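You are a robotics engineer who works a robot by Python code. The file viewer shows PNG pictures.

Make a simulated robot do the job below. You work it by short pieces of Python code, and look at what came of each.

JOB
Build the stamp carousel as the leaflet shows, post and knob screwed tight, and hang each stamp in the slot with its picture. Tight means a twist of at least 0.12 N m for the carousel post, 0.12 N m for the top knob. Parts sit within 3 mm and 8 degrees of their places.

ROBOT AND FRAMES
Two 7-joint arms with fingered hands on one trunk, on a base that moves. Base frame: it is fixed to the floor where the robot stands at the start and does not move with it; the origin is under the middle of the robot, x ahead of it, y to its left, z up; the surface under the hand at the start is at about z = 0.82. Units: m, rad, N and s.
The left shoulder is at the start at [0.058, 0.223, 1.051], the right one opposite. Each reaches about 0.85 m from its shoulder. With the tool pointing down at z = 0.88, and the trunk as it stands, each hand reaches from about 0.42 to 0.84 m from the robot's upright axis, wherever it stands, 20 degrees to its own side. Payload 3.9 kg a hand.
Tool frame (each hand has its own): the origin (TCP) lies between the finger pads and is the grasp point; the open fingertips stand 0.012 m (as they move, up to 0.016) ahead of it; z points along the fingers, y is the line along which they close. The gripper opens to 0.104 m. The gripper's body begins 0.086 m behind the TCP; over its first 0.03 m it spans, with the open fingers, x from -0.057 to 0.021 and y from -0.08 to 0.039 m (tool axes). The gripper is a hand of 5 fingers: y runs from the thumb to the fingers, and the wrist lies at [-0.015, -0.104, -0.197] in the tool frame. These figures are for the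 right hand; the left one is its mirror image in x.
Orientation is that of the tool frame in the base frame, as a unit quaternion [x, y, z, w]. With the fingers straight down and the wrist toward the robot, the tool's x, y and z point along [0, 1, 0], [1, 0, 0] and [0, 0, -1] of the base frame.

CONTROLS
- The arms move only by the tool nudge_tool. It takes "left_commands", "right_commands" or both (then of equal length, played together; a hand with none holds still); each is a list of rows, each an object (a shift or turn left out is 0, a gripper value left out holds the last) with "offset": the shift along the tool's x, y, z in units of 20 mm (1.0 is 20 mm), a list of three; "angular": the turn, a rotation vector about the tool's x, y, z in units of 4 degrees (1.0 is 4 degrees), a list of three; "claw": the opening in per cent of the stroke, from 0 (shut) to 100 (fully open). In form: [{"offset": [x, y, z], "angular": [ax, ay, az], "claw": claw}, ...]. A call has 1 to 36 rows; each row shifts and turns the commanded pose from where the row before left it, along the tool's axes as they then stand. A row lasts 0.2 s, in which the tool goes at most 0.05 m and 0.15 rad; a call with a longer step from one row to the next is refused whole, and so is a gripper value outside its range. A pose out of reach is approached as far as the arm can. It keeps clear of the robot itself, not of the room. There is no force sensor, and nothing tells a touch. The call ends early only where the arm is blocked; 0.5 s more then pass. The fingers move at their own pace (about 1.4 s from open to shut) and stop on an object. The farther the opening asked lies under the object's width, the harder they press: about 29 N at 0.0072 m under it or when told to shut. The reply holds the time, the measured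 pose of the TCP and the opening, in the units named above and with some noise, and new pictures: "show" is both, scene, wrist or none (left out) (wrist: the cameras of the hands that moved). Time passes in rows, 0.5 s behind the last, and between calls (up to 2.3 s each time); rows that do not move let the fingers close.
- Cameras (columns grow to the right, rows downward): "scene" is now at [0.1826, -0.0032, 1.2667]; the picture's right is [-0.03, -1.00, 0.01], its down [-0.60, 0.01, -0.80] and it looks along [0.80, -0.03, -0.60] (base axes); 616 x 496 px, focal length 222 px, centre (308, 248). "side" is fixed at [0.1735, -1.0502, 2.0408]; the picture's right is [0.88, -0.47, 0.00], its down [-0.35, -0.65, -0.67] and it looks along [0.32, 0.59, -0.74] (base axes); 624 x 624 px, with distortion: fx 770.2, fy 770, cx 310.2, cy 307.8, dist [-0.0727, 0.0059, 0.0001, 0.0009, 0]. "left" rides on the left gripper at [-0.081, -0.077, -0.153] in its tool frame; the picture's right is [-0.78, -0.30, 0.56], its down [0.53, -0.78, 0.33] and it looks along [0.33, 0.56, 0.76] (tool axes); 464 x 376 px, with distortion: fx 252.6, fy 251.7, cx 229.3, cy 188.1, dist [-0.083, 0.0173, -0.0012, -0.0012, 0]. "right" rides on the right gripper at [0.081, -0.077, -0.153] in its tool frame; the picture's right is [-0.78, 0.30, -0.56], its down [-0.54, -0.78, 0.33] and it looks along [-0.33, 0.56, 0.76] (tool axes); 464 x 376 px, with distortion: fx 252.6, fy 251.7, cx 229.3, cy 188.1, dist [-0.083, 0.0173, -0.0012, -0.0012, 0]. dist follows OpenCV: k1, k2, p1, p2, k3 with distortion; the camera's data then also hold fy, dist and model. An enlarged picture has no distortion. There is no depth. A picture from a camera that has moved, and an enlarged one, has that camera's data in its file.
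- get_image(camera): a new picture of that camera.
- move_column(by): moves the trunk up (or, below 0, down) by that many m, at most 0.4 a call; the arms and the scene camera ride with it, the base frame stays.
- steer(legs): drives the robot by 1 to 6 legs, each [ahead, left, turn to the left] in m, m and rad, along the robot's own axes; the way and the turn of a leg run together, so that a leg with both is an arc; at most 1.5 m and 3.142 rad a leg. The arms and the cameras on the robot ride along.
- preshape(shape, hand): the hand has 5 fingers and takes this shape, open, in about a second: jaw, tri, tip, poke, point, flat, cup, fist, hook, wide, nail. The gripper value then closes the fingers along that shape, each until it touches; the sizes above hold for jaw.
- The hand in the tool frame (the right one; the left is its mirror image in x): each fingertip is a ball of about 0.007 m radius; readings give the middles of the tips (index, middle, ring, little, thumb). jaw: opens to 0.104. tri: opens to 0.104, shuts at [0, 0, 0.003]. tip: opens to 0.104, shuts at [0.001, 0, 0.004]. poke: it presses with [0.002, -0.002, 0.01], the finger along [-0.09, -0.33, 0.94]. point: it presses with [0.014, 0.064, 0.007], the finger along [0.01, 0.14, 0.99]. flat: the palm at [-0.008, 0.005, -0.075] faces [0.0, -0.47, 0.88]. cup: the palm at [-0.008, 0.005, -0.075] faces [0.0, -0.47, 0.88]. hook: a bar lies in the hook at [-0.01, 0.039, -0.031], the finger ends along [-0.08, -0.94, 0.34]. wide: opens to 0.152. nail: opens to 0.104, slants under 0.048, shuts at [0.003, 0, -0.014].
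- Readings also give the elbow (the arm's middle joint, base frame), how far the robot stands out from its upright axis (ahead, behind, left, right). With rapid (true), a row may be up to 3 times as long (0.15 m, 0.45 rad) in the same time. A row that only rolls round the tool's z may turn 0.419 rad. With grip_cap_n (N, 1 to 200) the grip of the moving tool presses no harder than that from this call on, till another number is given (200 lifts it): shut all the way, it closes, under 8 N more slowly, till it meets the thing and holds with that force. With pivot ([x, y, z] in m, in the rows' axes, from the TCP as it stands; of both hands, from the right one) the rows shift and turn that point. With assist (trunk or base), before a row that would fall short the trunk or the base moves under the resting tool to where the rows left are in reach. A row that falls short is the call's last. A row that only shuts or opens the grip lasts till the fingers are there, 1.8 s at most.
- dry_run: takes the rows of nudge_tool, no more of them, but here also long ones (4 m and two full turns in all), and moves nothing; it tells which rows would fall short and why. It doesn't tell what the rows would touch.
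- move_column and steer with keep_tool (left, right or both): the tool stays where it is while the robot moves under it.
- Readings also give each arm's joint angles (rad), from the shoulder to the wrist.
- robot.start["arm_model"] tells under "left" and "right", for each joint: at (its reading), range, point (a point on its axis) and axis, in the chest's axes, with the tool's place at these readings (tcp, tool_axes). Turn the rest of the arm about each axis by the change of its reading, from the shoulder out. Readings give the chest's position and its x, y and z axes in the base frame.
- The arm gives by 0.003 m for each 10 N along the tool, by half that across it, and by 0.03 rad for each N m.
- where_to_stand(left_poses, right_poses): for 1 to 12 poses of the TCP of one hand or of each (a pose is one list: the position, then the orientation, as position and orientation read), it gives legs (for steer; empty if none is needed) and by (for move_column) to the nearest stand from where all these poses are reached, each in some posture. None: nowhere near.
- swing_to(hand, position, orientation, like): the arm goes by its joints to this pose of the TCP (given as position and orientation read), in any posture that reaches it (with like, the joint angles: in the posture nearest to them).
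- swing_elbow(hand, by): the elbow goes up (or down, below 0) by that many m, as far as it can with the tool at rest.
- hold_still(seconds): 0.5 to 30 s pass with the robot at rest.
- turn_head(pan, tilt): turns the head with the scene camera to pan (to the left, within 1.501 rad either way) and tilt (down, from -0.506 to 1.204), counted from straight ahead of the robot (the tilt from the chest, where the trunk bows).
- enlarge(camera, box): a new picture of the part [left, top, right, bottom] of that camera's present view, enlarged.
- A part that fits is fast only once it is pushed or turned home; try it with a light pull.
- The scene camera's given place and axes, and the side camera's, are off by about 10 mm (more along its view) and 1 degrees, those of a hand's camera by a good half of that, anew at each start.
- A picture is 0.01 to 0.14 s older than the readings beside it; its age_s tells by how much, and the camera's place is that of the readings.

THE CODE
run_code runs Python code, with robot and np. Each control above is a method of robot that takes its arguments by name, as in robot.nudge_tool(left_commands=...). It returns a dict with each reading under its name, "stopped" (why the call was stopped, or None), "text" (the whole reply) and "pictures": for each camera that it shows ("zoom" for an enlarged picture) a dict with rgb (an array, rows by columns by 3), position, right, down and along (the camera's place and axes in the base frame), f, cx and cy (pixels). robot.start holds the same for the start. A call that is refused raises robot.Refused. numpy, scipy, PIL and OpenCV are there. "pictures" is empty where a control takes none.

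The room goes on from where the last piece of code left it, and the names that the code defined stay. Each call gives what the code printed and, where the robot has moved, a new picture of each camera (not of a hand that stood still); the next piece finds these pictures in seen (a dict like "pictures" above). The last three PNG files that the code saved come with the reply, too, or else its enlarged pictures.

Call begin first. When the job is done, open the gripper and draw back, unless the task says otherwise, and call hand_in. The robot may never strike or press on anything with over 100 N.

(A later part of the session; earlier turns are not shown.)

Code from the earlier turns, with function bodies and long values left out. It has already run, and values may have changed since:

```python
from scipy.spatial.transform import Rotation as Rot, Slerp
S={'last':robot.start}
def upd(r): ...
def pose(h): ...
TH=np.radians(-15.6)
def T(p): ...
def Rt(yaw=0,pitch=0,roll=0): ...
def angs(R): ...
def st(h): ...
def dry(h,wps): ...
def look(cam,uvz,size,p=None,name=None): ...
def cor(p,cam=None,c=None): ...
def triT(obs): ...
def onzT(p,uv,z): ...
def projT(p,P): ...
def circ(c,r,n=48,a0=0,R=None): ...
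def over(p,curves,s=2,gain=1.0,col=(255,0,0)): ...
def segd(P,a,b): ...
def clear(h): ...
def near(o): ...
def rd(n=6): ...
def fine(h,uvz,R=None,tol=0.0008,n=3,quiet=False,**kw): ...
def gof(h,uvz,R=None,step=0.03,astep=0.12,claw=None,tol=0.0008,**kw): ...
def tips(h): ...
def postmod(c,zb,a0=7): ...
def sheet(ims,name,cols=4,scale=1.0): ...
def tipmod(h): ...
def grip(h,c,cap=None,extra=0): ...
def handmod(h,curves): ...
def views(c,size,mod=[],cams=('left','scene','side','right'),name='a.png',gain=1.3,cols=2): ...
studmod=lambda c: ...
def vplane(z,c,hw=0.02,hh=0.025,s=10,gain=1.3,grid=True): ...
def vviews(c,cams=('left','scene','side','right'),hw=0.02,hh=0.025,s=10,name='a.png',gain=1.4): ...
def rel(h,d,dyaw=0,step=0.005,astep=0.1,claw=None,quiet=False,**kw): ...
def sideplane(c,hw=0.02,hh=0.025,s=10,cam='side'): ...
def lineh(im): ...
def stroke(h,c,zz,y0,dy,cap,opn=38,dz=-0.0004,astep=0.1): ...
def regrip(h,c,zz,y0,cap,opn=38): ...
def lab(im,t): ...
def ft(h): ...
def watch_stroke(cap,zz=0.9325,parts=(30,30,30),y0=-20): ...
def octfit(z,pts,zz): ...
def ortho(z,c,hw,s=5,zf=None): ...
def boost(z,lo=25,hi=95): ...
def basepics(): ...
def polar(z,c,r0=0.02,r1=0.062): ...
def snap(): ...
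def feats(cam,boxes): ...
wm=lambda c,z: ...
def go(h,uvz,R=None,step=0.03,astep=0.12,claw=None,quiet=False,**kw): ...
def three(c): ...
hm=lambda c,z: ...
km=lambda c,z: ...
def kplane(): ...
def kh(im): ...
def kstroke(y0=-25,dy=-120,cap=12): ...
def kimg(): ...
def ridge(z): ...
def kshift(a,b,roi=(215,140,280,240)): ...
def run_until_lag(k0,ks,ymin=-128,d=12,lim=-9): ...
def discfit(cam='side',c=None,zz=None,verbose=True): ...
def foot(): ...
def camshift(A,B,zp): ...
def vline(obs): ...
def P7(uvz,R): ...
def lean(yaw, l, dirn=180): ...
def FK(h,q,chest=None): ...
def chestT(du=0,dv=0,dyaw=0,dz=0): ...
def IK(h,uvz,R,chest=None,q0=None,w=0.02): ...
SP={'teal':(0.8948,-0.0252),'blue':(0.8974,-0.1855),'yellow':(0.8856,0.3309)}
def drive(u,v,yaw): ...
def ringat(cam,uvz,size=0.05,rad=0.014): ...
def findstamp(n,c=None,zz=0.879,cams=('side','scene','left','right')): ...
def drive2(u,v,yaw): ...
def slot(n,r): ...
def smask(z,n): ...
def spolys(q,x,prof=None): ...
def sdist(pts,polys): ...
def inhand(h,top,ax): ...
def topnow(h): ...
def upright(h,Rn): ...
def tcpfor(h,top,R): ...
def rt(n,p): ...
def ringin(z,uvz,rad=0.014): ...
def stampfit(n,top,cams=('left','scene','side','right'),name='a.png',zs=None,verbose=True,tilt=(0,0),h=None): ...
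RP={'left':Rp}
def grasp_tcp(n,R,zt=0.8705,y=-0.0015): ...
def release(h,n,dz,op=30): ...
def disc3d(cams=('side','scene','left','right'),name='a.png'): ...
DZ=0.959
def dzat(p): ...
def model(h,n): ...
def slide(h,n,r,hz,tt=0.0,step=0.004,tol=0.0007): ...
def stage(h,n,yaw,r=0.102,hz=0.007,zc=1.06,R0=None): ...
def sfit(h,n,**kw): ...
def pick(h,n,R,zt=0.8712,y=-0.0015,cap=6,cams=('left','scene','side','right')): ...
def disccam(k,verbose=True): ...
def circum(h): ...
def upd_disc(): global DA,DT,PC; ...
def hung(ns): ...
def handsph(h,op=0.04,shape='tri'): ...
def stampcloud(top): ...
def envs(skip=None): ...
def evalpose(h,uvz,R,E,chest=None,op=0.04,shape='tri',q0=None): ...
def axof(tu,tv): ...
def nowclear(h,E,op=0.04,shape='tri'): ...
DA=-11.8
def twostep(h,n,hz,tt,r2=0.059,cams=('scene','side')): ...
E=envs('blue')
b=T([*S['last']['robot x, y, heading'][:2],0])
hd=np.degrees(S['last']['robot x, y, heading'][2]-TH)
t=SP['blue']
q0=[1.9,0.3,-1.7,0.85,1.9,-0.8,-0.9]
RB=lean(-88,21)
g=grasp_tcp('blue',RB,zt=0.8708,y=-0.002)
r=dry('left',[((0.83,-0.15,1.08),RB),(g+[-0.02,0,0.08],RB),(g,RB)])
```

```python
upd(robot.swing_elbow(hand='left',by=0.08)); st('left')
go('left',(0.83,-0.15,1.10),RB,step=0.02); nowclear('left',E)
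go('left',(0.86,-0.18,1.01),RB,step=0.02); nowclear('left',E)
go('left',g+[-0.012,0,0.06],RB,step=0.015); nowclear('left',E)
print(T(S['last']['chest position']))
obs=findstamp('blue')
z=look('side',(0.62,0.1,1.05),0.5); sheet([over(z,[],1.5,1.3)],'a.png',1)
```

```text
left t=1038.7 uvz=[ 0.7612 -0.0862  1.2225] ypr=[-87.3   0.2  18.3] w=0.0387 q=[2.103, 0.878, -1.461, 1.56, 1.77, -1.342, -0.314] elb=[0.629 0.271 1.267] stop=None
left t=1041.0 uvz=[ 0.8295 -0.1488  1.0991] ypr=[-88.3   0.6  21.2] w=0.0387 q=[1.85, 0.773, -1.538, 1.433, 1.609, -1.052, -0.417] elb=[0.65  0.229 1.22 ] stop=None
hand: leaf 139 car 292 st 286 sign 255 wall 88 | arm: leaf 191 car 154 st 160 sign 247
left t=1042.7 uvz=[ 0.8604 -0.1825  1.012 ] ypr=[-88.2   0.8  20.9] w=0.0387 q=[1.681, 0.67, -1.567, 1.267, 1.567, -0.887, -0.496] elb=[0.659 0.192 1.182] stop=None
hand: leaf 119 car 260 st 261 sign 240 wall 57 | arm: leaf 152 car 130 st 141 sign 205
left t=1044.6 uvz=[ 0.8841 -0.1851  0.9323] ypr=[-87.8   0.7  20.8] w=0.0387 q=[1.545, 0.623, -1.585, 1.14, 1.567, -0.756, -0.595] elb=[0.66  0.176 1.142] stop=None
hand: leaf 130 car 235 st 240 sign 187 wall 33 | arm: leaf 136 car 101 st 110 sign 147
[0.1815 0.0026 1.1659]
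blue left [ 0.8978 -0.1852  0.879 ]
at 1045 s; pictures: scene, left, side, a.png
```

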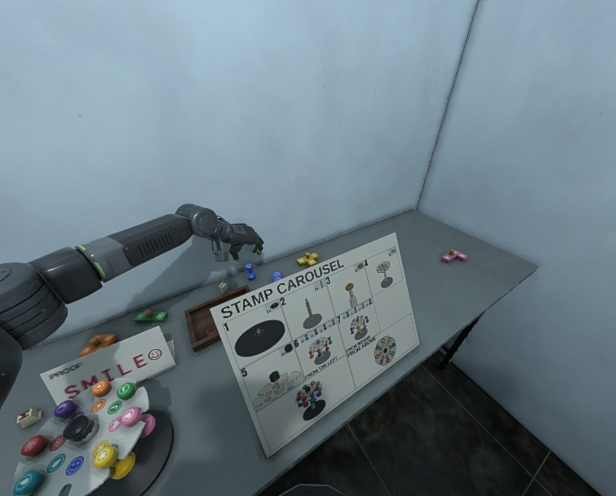

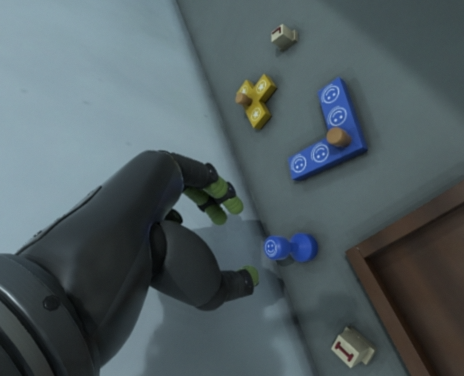

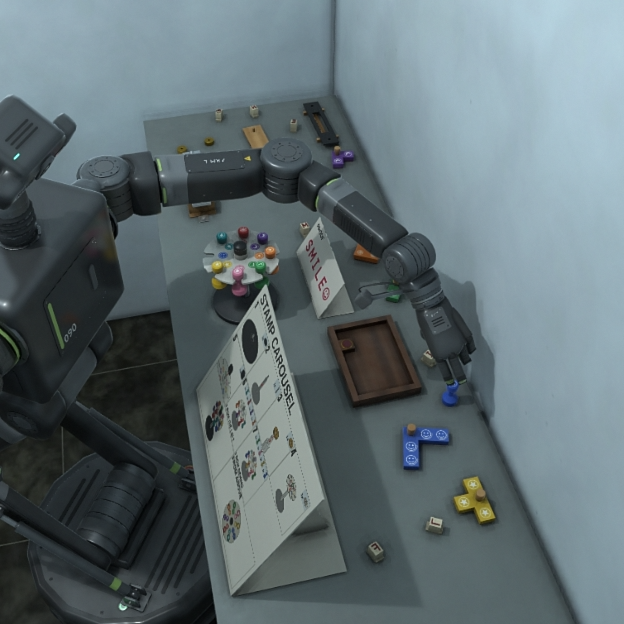

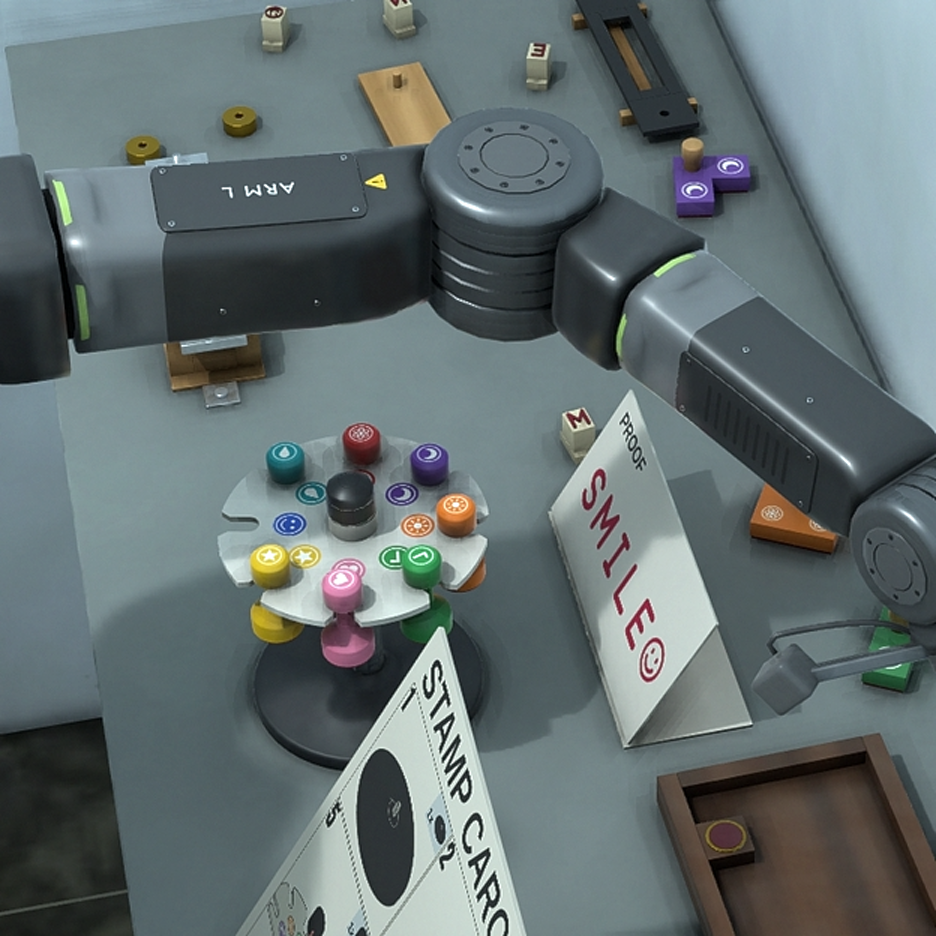

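```python
SP['blue']=(0.8977,-0.1852)
pick('left','blue',RB,zt=0.8705,y=-0.002,cams=('left','scene','side')); nowclear('left',E,0.02)
```

```text
left t=1047.4 uvz=[ 0.896  -0.1864  0.8937] ypr=[-88.2   0.9  21.1] w=0.0387 q=[1.491, 0.578, -1.611, 1.03, 1.635, -0.681, -0.707] elb=[0.659 0.166 1.125] stop=None
left t=1050.6 uvz=[ 0.8959 -0.1863  0.8738] ypr=[-88.2   1.2  21.2] w=0.0387 q=[1.452, 0.571, -1.602, 1.014, 1.628, -0.651, -0.721] elb=[0.659 0.162 1.114] stop=None
[[0.8905, -0.2145, 0.867], [0.9067, -0.2137, 0.8741], [0.8957, -0.1591, 0.8704]]
grip left 0.0129 [[-0.0087, 0.0113, 0.0047], [0.0079, 0.0149, 0.0046], [-0.0012, -0.0171, 0.0031]]
left t=1053.8 uvz=[ 0.8962 -0.1879  0.8851] ypr=[-88.2   1.2  21.2] w=0.0121 q=[1.47, 0.576, -1.595, 1.026, 1.623, -0.674, -0.709] elb=[0.659 0.161 1.118] stop=None
[[-8.7, 11.3, 4.7], [9.1, 14.7, 3.9], [0.2, -17.2, 4.0]]
blue top [ 0.8986 -0.186   0.8912] tilt [-2.5  1.5] neck r,t [-415.   256.3] head over disc -83.8  left 72/153(out 0) scene 64/161(out 19) side 86/210(out 0) rings ['left']
in hand [ 4.5 -1.7 -4.8] [ 0.32  -0.007 -0.947]
hand: leaf 134 car 229 st 237 sign 164 wall 21 | arm: leaf 130 car 83 st 88 sign 113
at 1054 s; pictures: scene, left, side, a.png
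```

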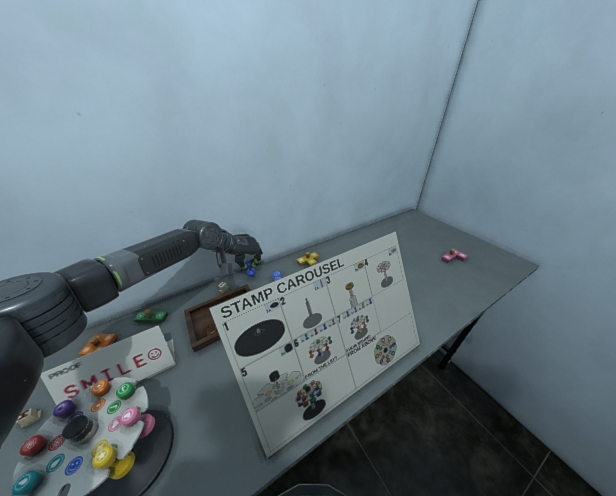

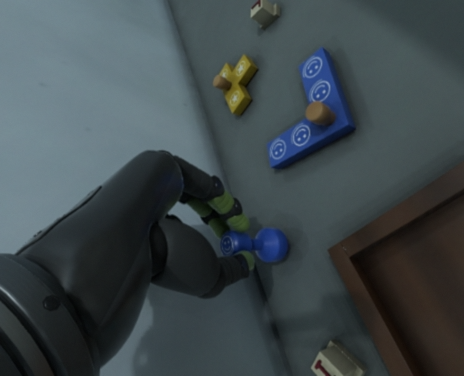

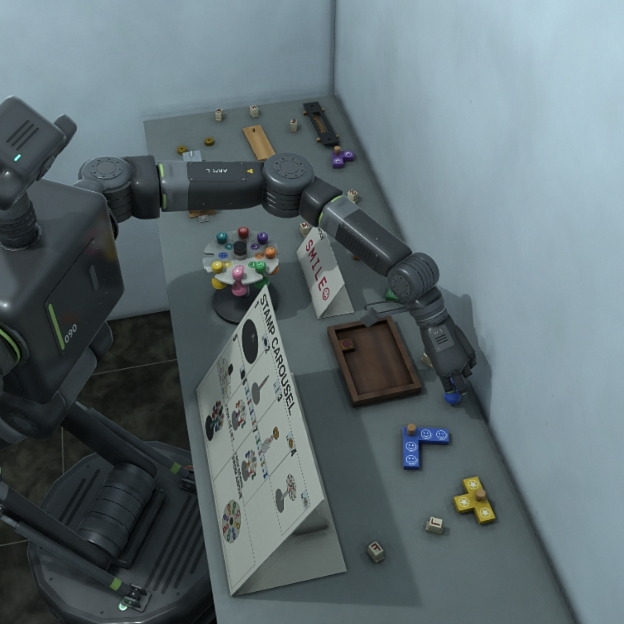

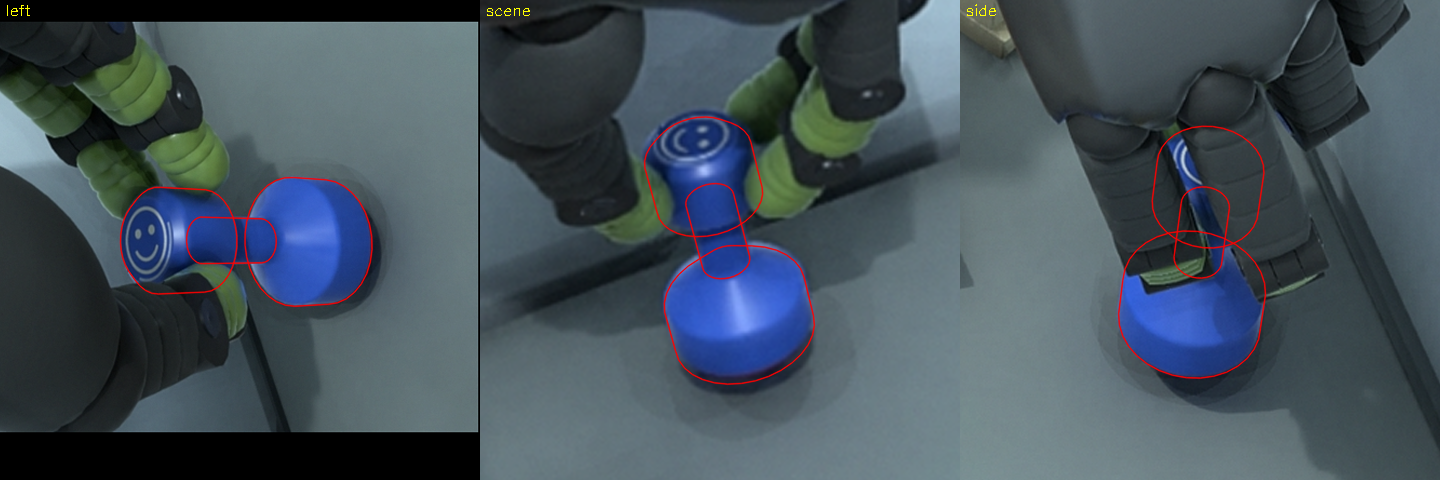

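```python
go('left',(0.888,-0.186,0.93),RB,step=0.012,quiet=True)
go('left',(0.84,-0.15,1.08),RB,step=0.018,quiet=True); nowclear('left',E,0.02)
go('left',(0.77,-0.06,1.20),RB,step=0.018); nowclear('left',E,0.02); print(ft('left'))
b=T([*S['last']['robot x, y, heading'][:2],0]); hd=np.degrees(S['last']['robot x, y, heading'][2]-TH)
R0=upright('left',Rot.from_euler('z',88-18,degrees=True)*RB); print(angs(R0))
for (u,v,yw) in [(0.04,0.2,0),(0.03,0.1,0),(0.0,0.1,0),(0.03,0.05,10),(0.0,0.15,0)]:
    for dz in (0,-0.06):
        c=chestT(u-b[0],v-b[1],yw-hd,dz)
        print(u,v,yw,dz,[evalpose('left',(*slot('blue',r_),z_),R0,E,c,op=0.025,q0=[2.1,0.3,-1.6,1.9,1.2,-1.3,1.2]) for r_,z_ in [(0.106,1.07),(0.106,0.977),(0.06,0.975)]])
```

```text
hand: leaf 136 car 282 st 277 sign 255 wall 76 | arm: leaf 187 car 150 st 157 sign 240
left t=1060.8 uvz=[ 0.7693 -0.0599  1.2   ] ypr=[-87.7   0.7  21. ] w=0.0124 q=[2.084, 0.983, -1.475, 1.653, 1.744, -1.293, -0.356] elb=[0.619 0.303 1.249] stop=None
hand: leaf 203 car 313 st 310 sign 283 wall 148 | arm: leaf 256 car 178 st 174 sign 286
[[-9.0, 10.6, 3.5], [9.6, 14.0, 4.0], [0.0, -16.9, 3.1]]
[-18.1266  -0.4124  18.6633]
0.04 0.2 0 0 ['ik 0.000 m0.48 ', 'ik 0.000 m0.52 car 6 st 25', 'ik 0.000 m0.56 car 2 st 14']
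0.04 0.2 0 -0.06 ['ik 0.000 m0.43 ', 'ik 0.000 m0.50 car 6 st 25', 'ik 0.000 m0.55 car 2 st 14']
0.03 0.1 0 0 ['ik 0.000 m0.39 ', 'ik 0.000 m0.33 car 6 st 25', 'ik 0.000 m0.50 car 2 st 14']
0.03 0.1 0 -0.06 ['ik 0.000 m0.46 ', 'ik 0.000 m0.36 car 6 st 25', 'ik 0.000 m0.53 car 2 st 14']
0.0 0.1 0 0 ['ik 0.000 m0.49 ', 'ik 0.000 m0.43 car 6 st 25', 'ik 0.000 m0.61 car 2 st 14']
0.0 0.1 0 -0.06 ['ik 0.000 m0.50 ', 'ik 0.000 m0.46 car 6 st 25', 'ik 0.000 m0.64 car 2 st 14']
0.03 0.05 10 0 ['ik 0.000 m0.45 ', 'ik 0.000 m0.40 car 6 st 25', 'ik 0.000 m0.58 car 2 st 14']
0.03 0.05 10 -0.06 ['ik 0.000 m0.54 ', 'ik 0.000 m0.42 car 6 st 25', 'ik 0.000 m0.60 car 2 st 14']
0.0 0.15 0 0 ['ik 0.000 m0.54 ', 'ik 0.000 m0.53 car 6 st 25', 'ik 0.000 m0.67 car 2 st 14']
0.0 0.15 0 -0.06 ['ik 0.000 m0.48 ', 'ik 0.000 m0.55 car 6 st 25', 'ik 0.000 m0.62 car 2 st 14']
at 1061 s; pictures: scene, left, side
```

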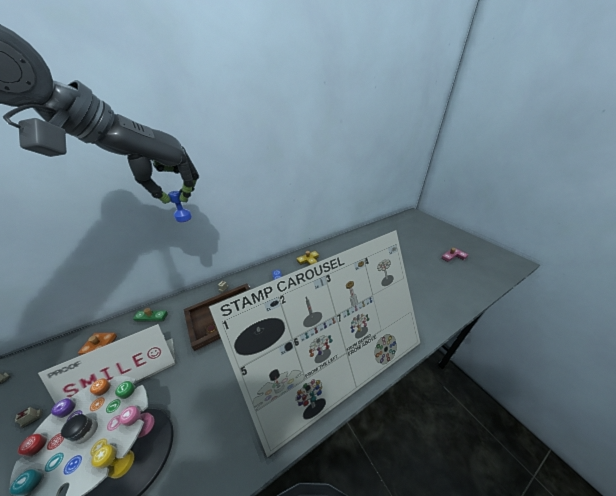

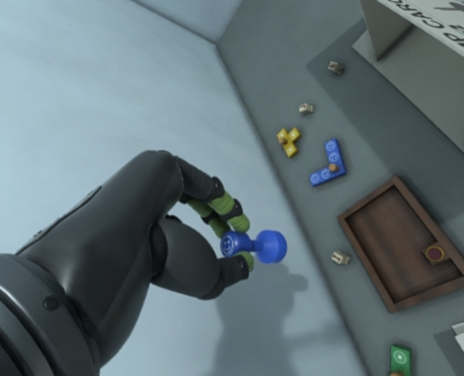

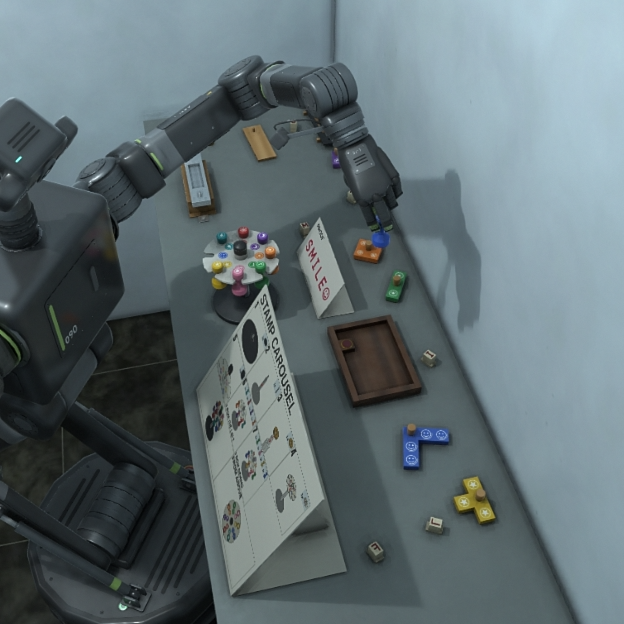

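```python
drive2(0.02,0.18,0); st('left'); st('right'); print(ft('left'))
go('right',(0.37,-0.13,1.15),Rt(30,10),quiet=True); print(clear('right'))
wp=[((*slot('blue',0.108),1.09),R0),((*slot('blue',0.108),0.977),R0),((*slot('blue',0.06),0.975),R0)]
r=dry('left',wp)
if r['text'].startswith('every'):
    stage('left','blue',None,r=0.108,hz=0.0075,zc=1.09,R0=R0); nowclear('left',E,0.014)
    top,ax,ims=sfit('left','blue',name='b.png'); print(circum('left'),tips('left')[[0,1,4]])
    for k in ['left','right','scene','side']: disccam(k)
    z=vviews((*slot('blue',0.108),DZ),hw=0.024,hh=0.04,s=9)
```

```text
drive [[0.0, 0.0, 0.5477286366888845], [-0.17886276846892687, 0.1864598232850427, 0.0]] None [0.0244 0.1838 0.    ] 0.24473109049393627
left t=1064.7 uvz=[0.5369 0.4414 1.2012] ypr=[-56.1   0.9  20.9] w=0.0124 q=[2.084, 0.981, -1.475, 1.651, 1.744, -1.293, -0.356] elb=[0.221 0.67  1.253] stop=None
right t=1064.7 uvz=[ 0.251  -0.2224  1.293 ] ypr=[35.  23.6 -0.2] w=0.0312 q=[1.754, 1.833, -0.606, 1.859, 2.313, -1.578, -0.173] elb=[-0.027 -0.356  1.165] stop=None
[[-9.0, 10.6, 3.5], [9.6, 14.0, 4.0], [0.0, -16.9, 3.1]]
leaflet: forearm 0.392 hand 0.206 cam 0.387 | wall elbow 1.295
every row is in reach
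left fingertips at the last pose, as now bent (base frame): [[0.534, 0.022, 0.969], [0.546, 0.034, 0.975], [0.528, 0.038, 1.045], [0.532, 0.047, 1.054], [0.516, 0.044, 0.973]]
leaflet: forearm 0.375 hand 0.254 cam 0.299 | wall elbow 0.455
left t=1076.4 uvz=[0.4545 0.1845 0.9772] ypr=[-18.1  -0.4  18.6] w=0.0123 q=[1.922, 0.227, -1.833, 1.983, 1.08, -1.48, 1.398] elb=[0.358 0.464 1.251] stop=None
leaflet: forearm 0.323 hand 0.234 cam 0.243 | wall elbow 0.466 [[-9.0, 10.6, 3.5], [9.6, 14.0, 4.0], [0.0, -16.9, 3.1]]
 model r,t [108.2   1. ] hz 8.1
hand: leaf 188 car 11 st 27 sign 259 wall 454 | arm: leaf 273 car 201 st 203 sign 423
blue top [0.4549 0.1905 0.9824] tilt [ 1.1 -2.6] neck r,t [108.5  -3.1] head over disc 7.4  left 111/200(out 10) scene 222/296(out 0) side 73/161(out 0) right 34/173(out 22) rings ['left', 'side']
   true hz 7.4
(array([0.4549, 0.1887]), np.float64(0.016244764491299673)) [[0.4622 0.1742 0.9709]
 [0.4711 0.19   0.9764]
 [0.4388 0.1907 0.9744]]
left disc [0.5592 0.1612] ang -13.92 n 2 / 2
right disc [0.5571 0.1616] ang -13.85 n 4 / 4
side disc [0.5593 0.162 ] ang -13.99 n 4 / 4
at 1076 s; pictures: scene, right, left, side, b.png, a.png
```

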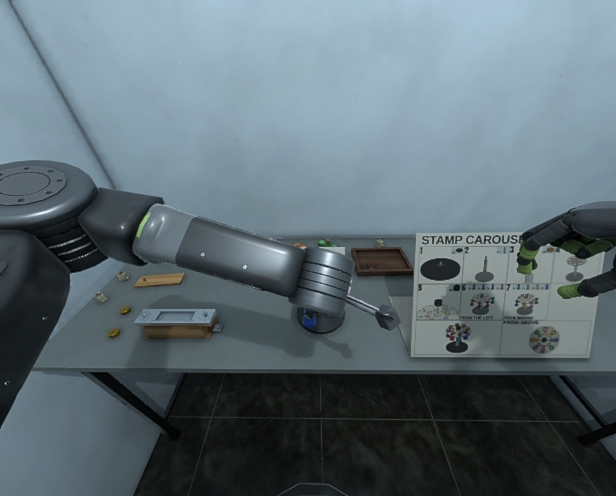

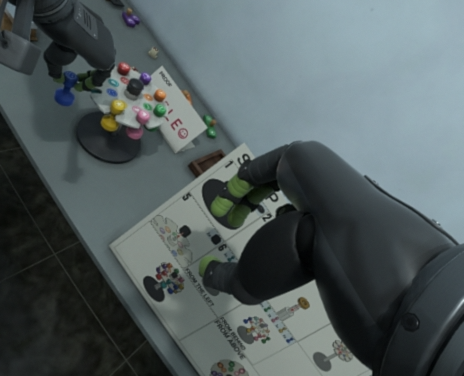

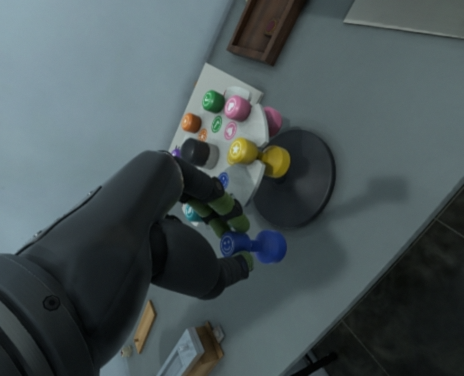

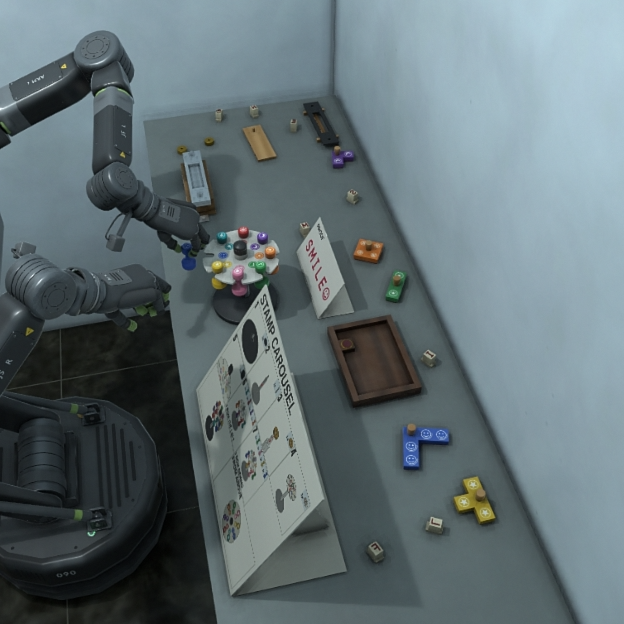

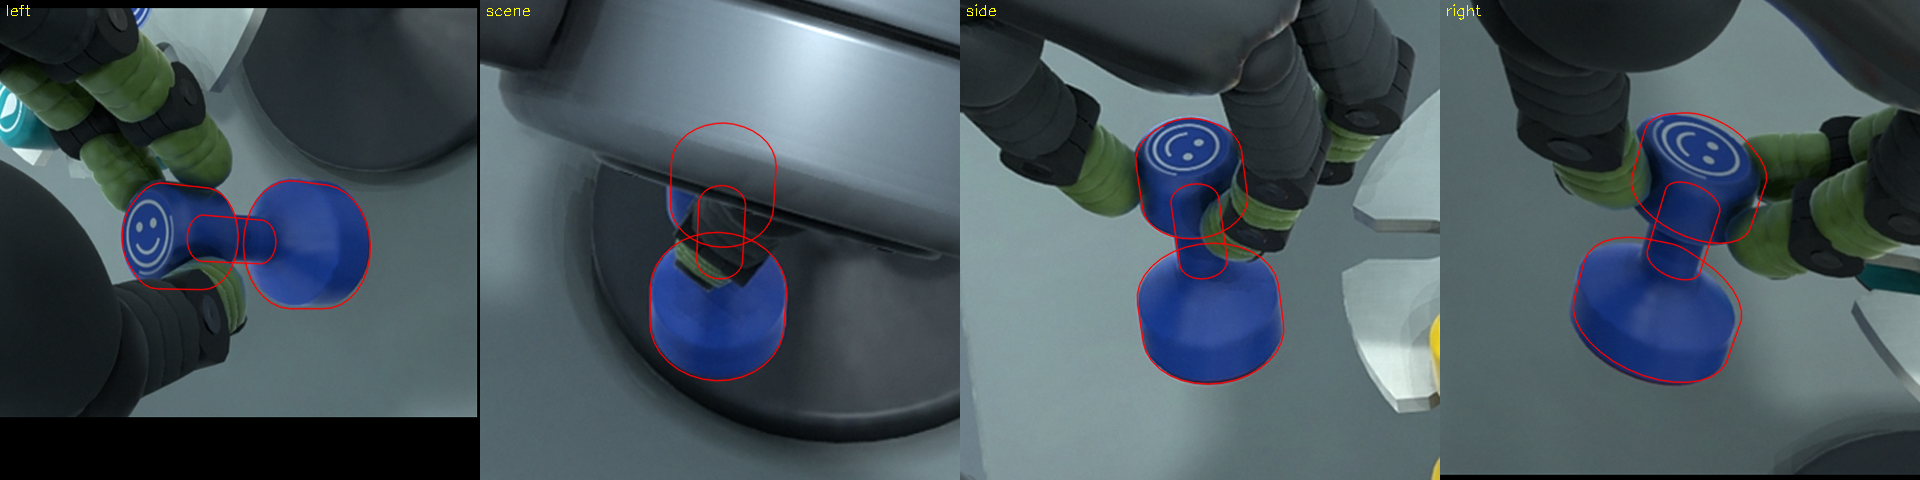

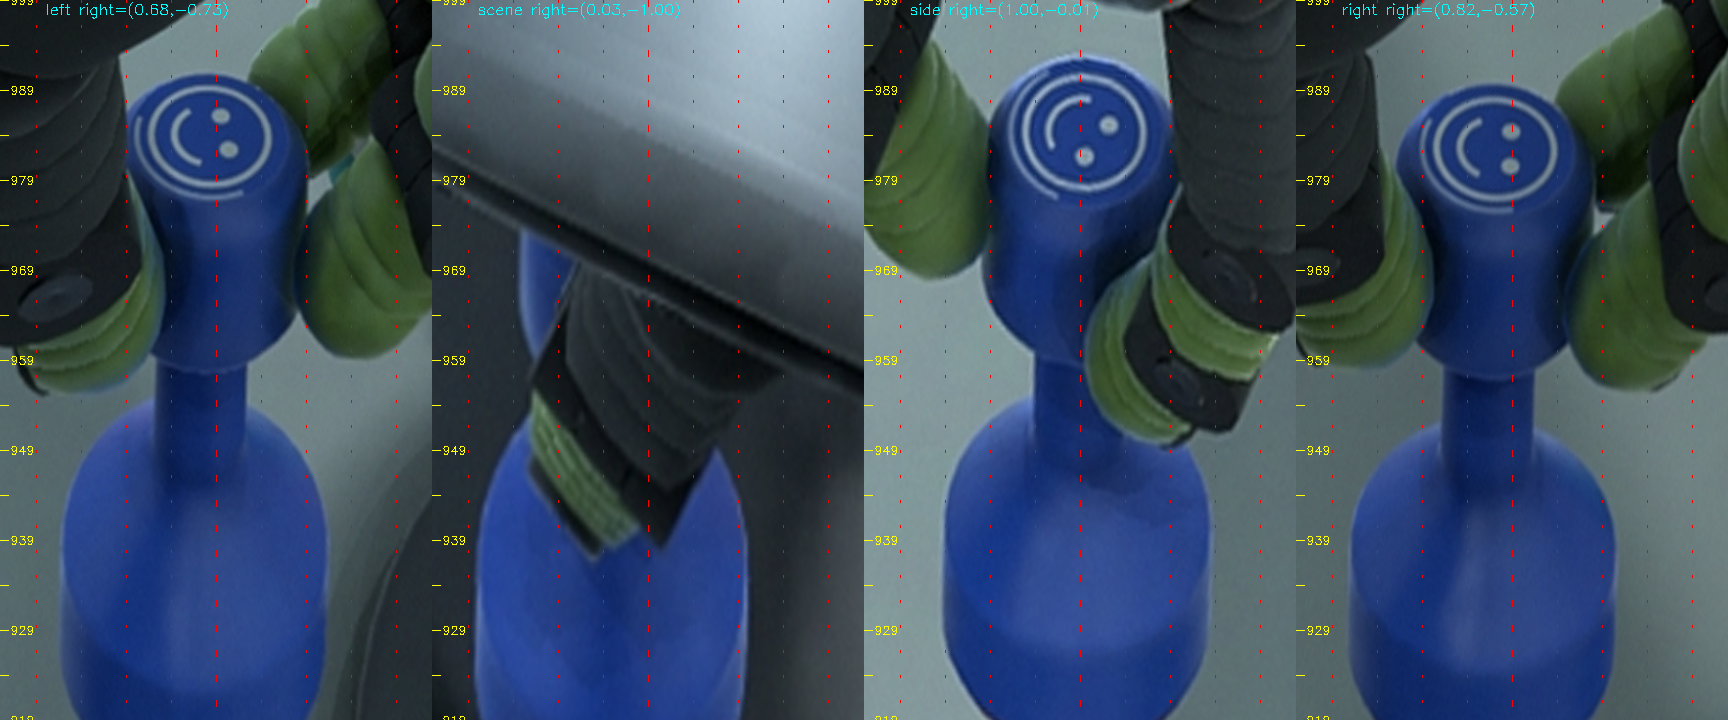

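```python
inhand('left',(0.4546,0.1908,0.9824),axof(0.4,-1.5)); RP['left']=upright('left',pose('left')[1])
slide('left','blue',0.1,0.008,tt=0,step=0.003)
slide('left','blue',0.084,0.008,tt=0,step=0.004)
top,ax,ims=sfit('left','blue',name='b.png'); print(circum('left'),tips('left')[[0,1,4]])
z=vviews((*slot('blue',0.084),DZ),hw=0.024,hh=0.04,s=9); disccam('side');disccam('right')
```

```text
in hand [ 7.3 -1.9 -3. ] [ 0.297  0.008 -0.955]
left t=1079.8 uvz=[0.4629 0.1783 0.9777] ypr=[-18.2   0.3  17.6] w=0.0123 q=[1.925, 0.216, -1.841, 1.958, 1.073, -1.45, 1.401] elb=[0.354 0.463 1.253] stop=None
 model r,t [98.7  1.5] hz 7.7
left t=1081.8 uvz=[0.4772 0.1763 0.9778] ypr=[-18.1   0.5  17.2] w=0.0123 q=[1.915, 0.22, -1.836, 1.904, 1.072, -1.422, 1.356] elb=[0.357 0.464 1.25 ] stop=None
 model r,t [84.3  0.1] hz 7.8
blue top [0.4783 0.1819 0.9851] tilt [ 0.9 -0.9] neck r,t [83.5  0.2] head over disc 10.1  left 54/151(out 14) scene 114/209(out 1) side 71/187(out 0) right 29/167(out 21) rings ['left', 'side']
   true hz 10.1
(array([0.4775, 0.1803]), np.float64(0.016250529780754867)) [[0.4849 0.1658 0.9719]
 [0.4937 0.1818 0.9769]
 [0.4614 0.1824 0.9747]]
side disc [0.5593 0.1619] ang -13.96 n 4 / 4
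right disc [0.5567 0.1609] ang -12.71 n 2 / 3
at 1082 s; pictures: scene, left, side, b.png, a.png
```

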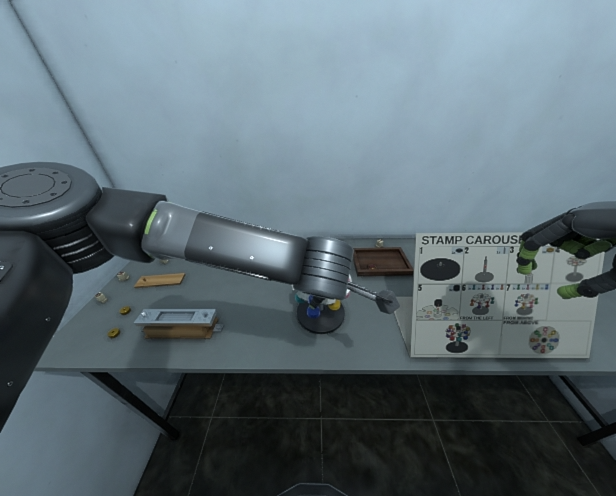

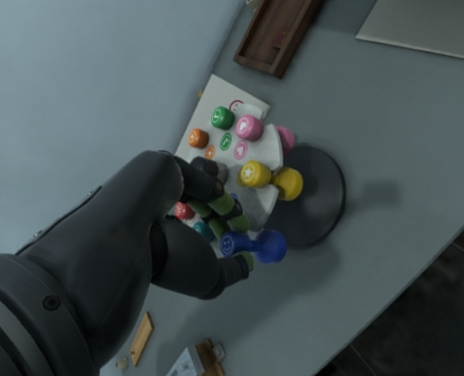

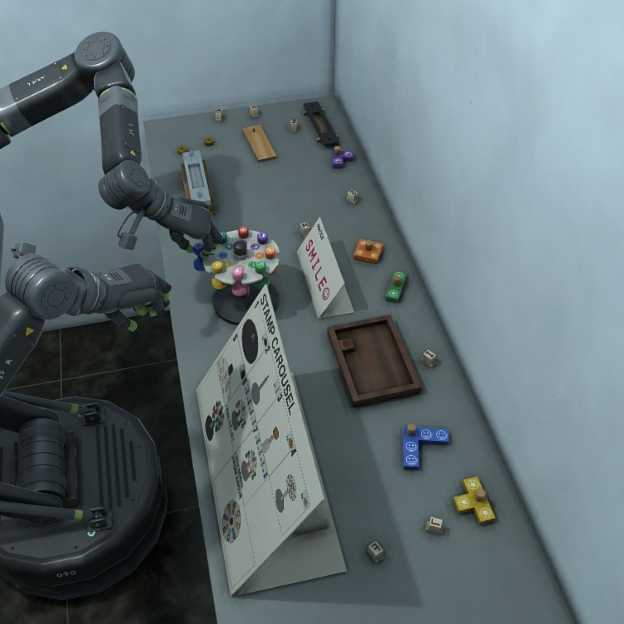

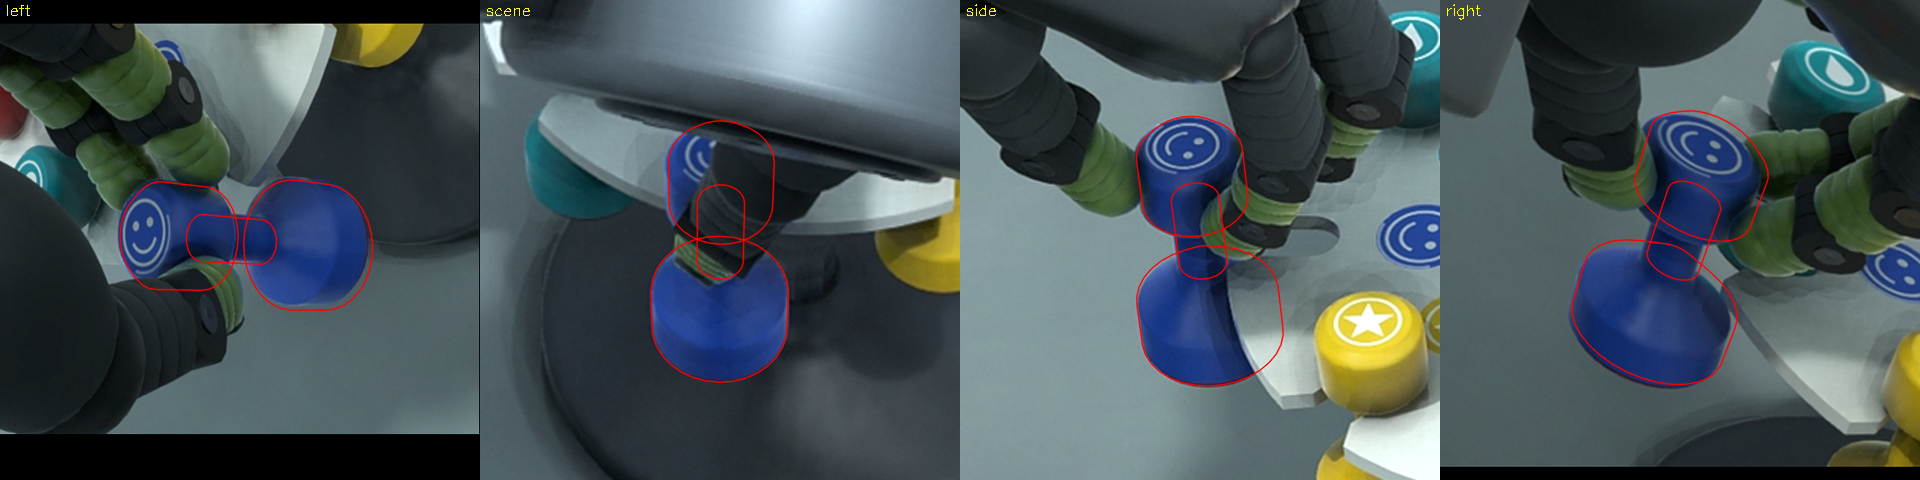

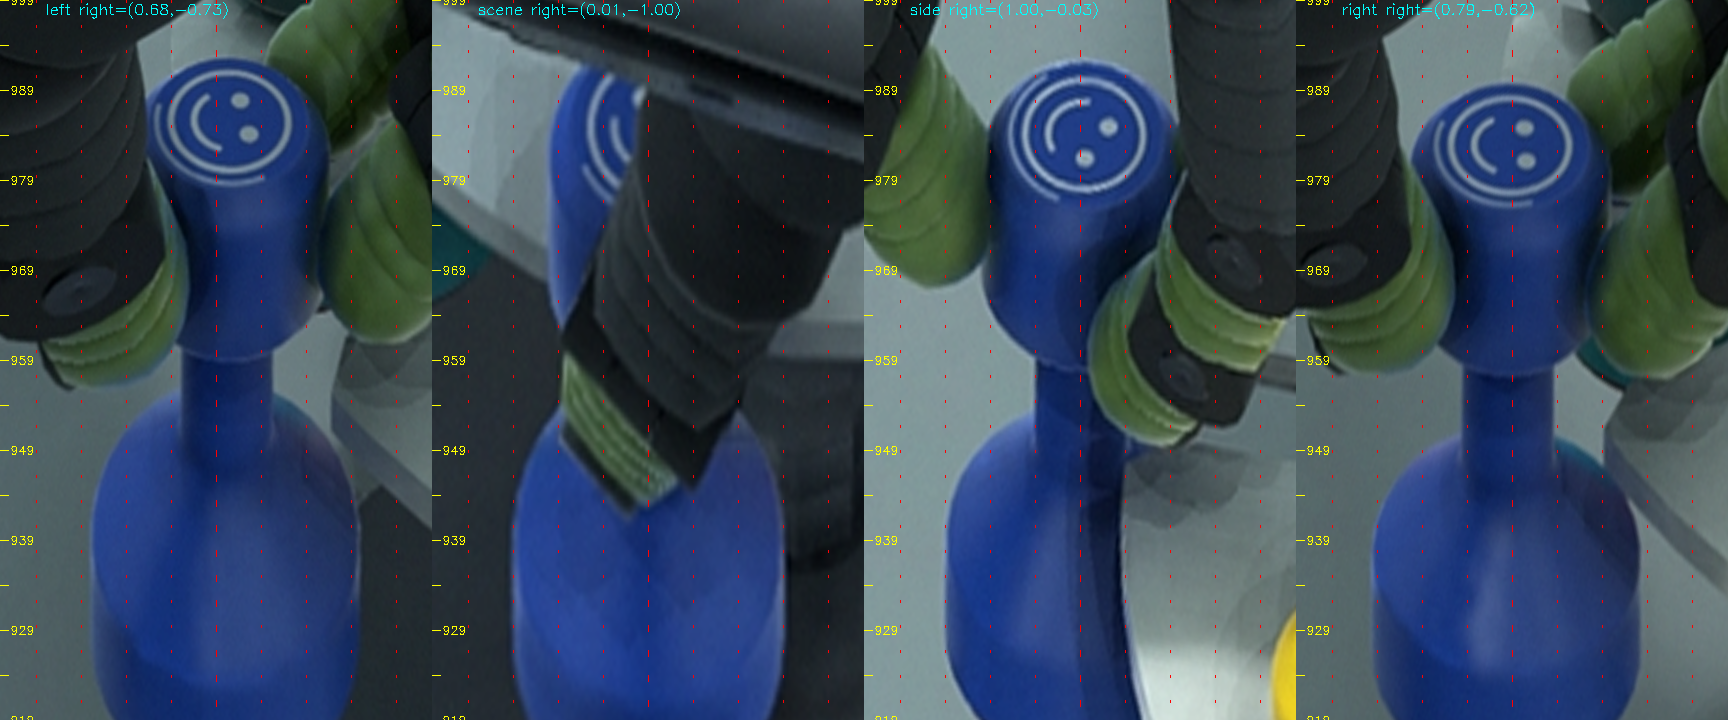

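```python
slide('left','blue',0.072,0.0072,tt=0,step=0.003); a=disccam('side')
if a is None or abs(a[1]-DA)<2.5:
    slide('left','blue',0.0597,0.0072,tt=0,step=0.003)
disccam('side'); print(ft('left'),circum('left'),tips('left')[[0,1,4]])
zs=views((*slot('blue',0.04),0.972),0.09,tipmod('left'),cams=('left','side','right','scene'))
```

```text
left t=1085.1 uvz=[0.4899 0.1727 0.9778] ypr=[-18.    0.3  17.3] w=0.0123 q=[1.904, 0.208, -1.836, 1.861, 1.068, -1.412, 1.328] elb=[0.36  0.461 1.248] stop=None
 model r,t [71.2  0.4] hz 7.8
side disc [0.5594 0.1618] ang -13.54 n 4 / 4
left t=1088.2 uvz=[0.5006 0.171  0.9748] ypr=[-18.2   0.5  17.5] w=0.0123 q=[1.892, 0.199, -1.836, 1.812, 1.061, -1.393, 1.293] elb=[0.358 0.455 1.241] stop=None
 model r,t [60.3 -0.6] hz 4.8
side disc [0.5594 0.1617] ang -13.19 n 2 / 2
[[-9.0, 10.6, 3.5], [9.6, 14.0, 4.0], [0.0, -16.9, 3.1]] (array([0.5009, 0.175 ]), np.float64(0.016247876811500955)) [[0.5083 0.1605 0.9688]
 [0.5171 0.1765 0.974 ]
 [0.4848 0.1772 0.9717]]
at 1088 s; pictures: scene, left, side, a.png
```

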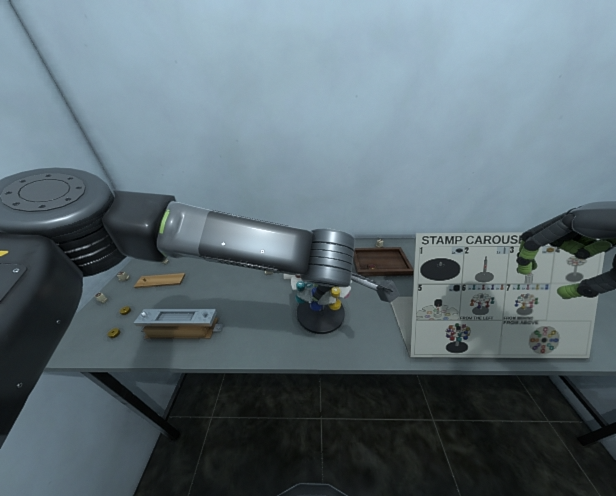

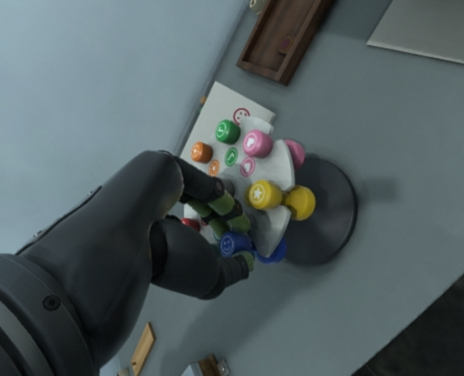

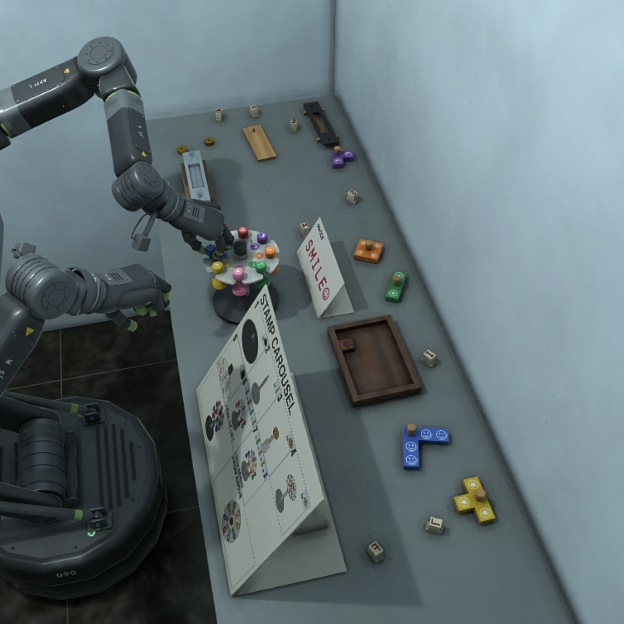

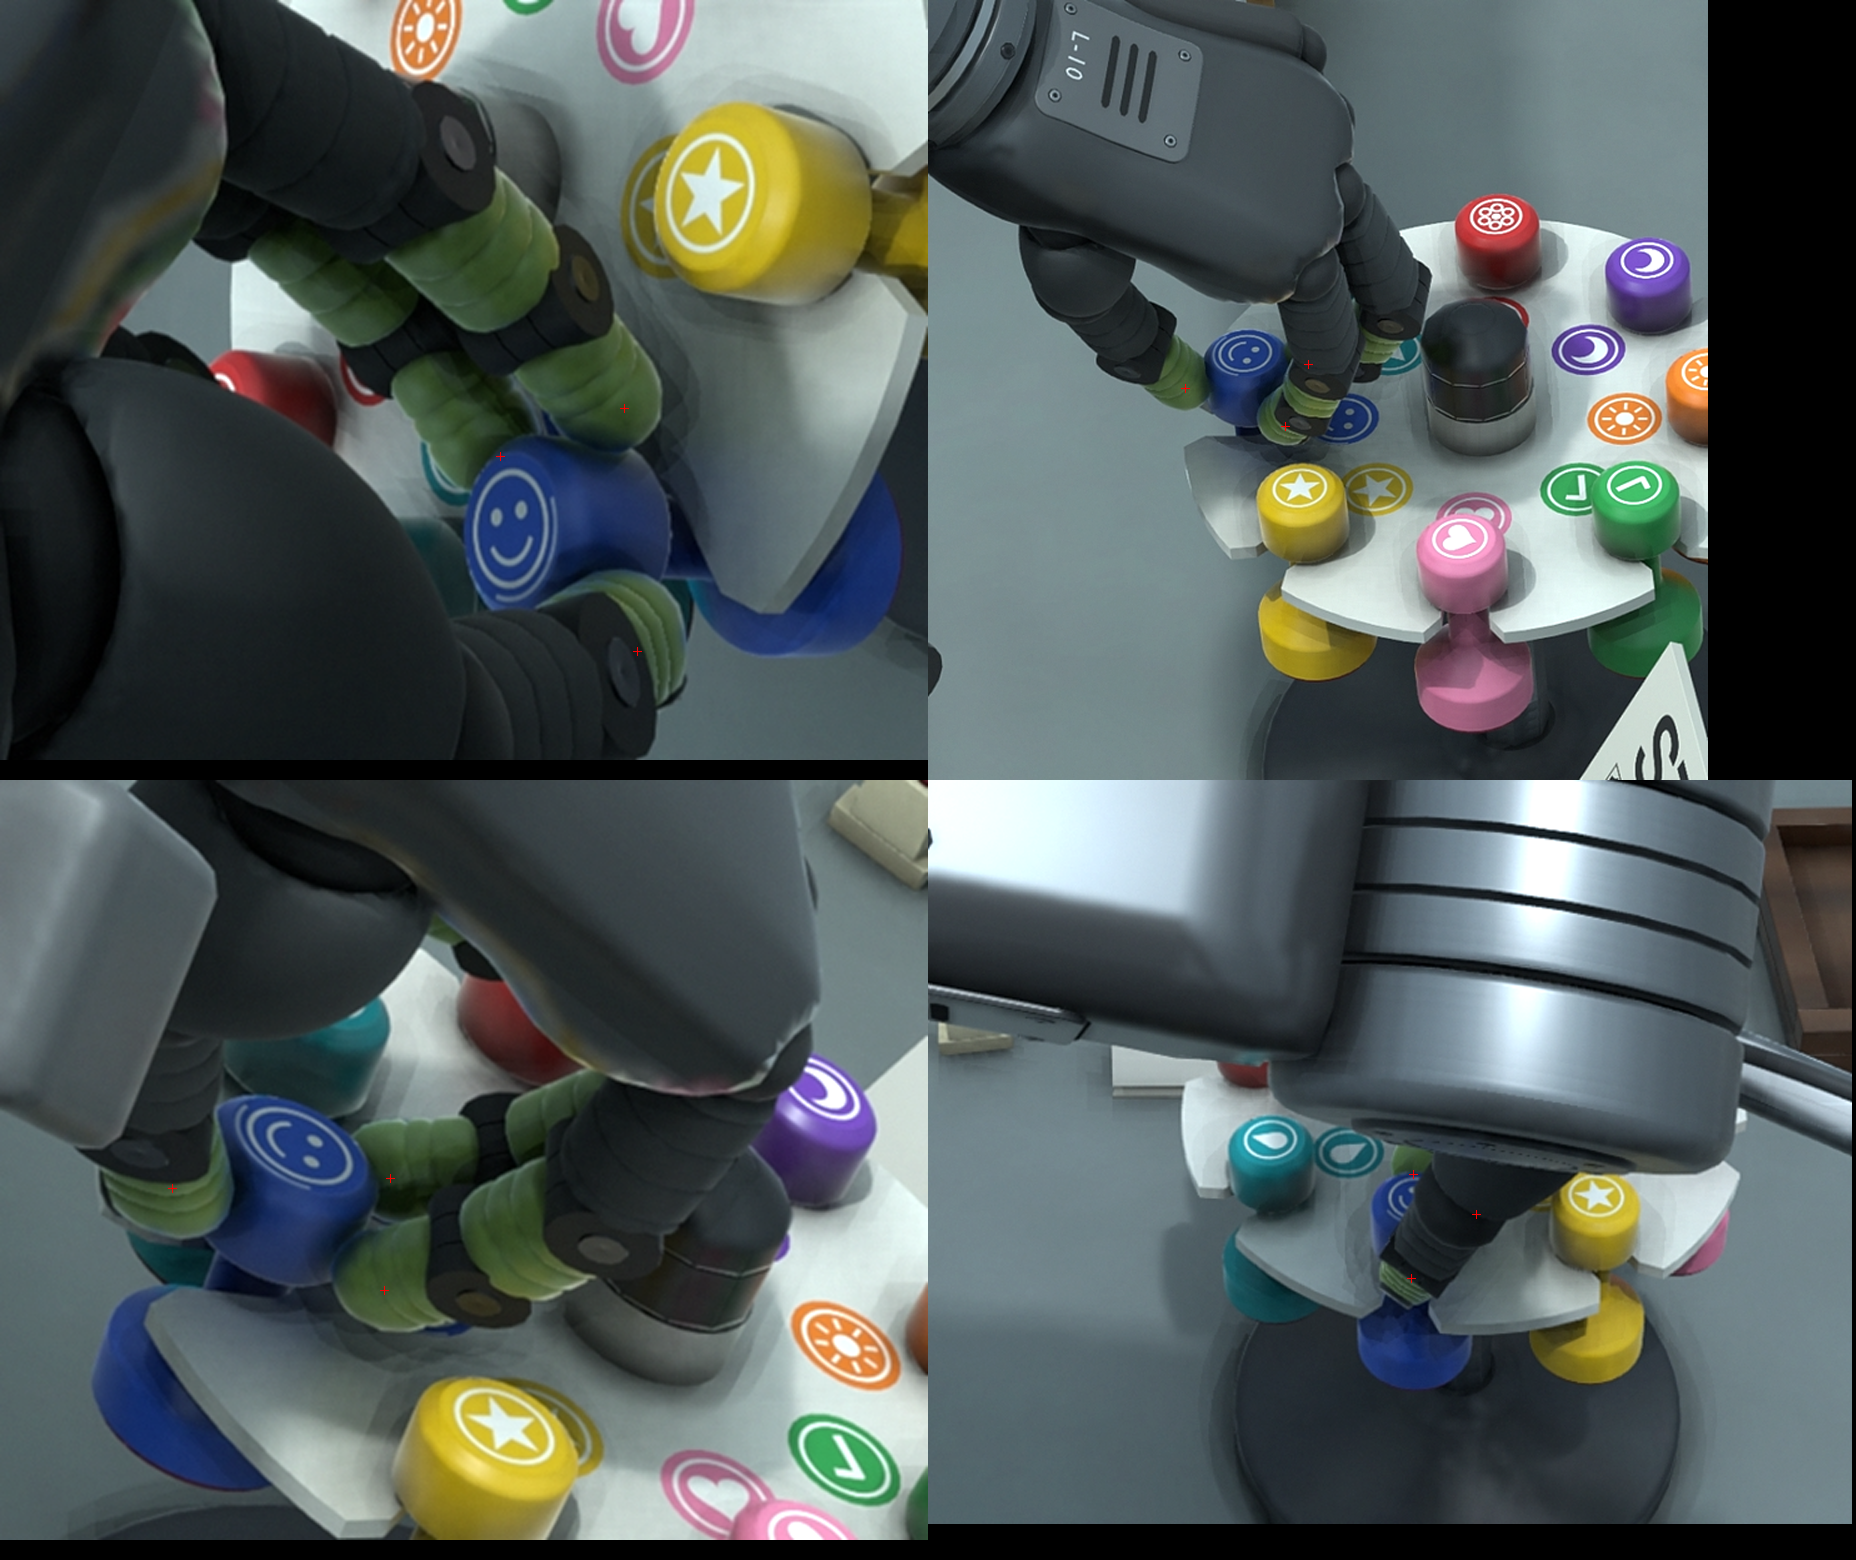

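```python
DA=-13.4
top,ax,ims=sfit('left','blue',cams=('left','scene','side'),name='b.png')
z=vviews((*slot('blue',0.06),DZ),hw=0.024,hh=0.035,s=9)
```

```text
blue top [0.5016 0.1749 0.9826] tilt [ 0.3 -1.5] neck r,t [59.   0.5] head over disc 7.6  left 52/165(out 0) scene 74/205(out 15) side 40/186(out 0) rings ['left', 'side']
   true hz 7.6
at 1088 s; pictures: b.png, a.png
```

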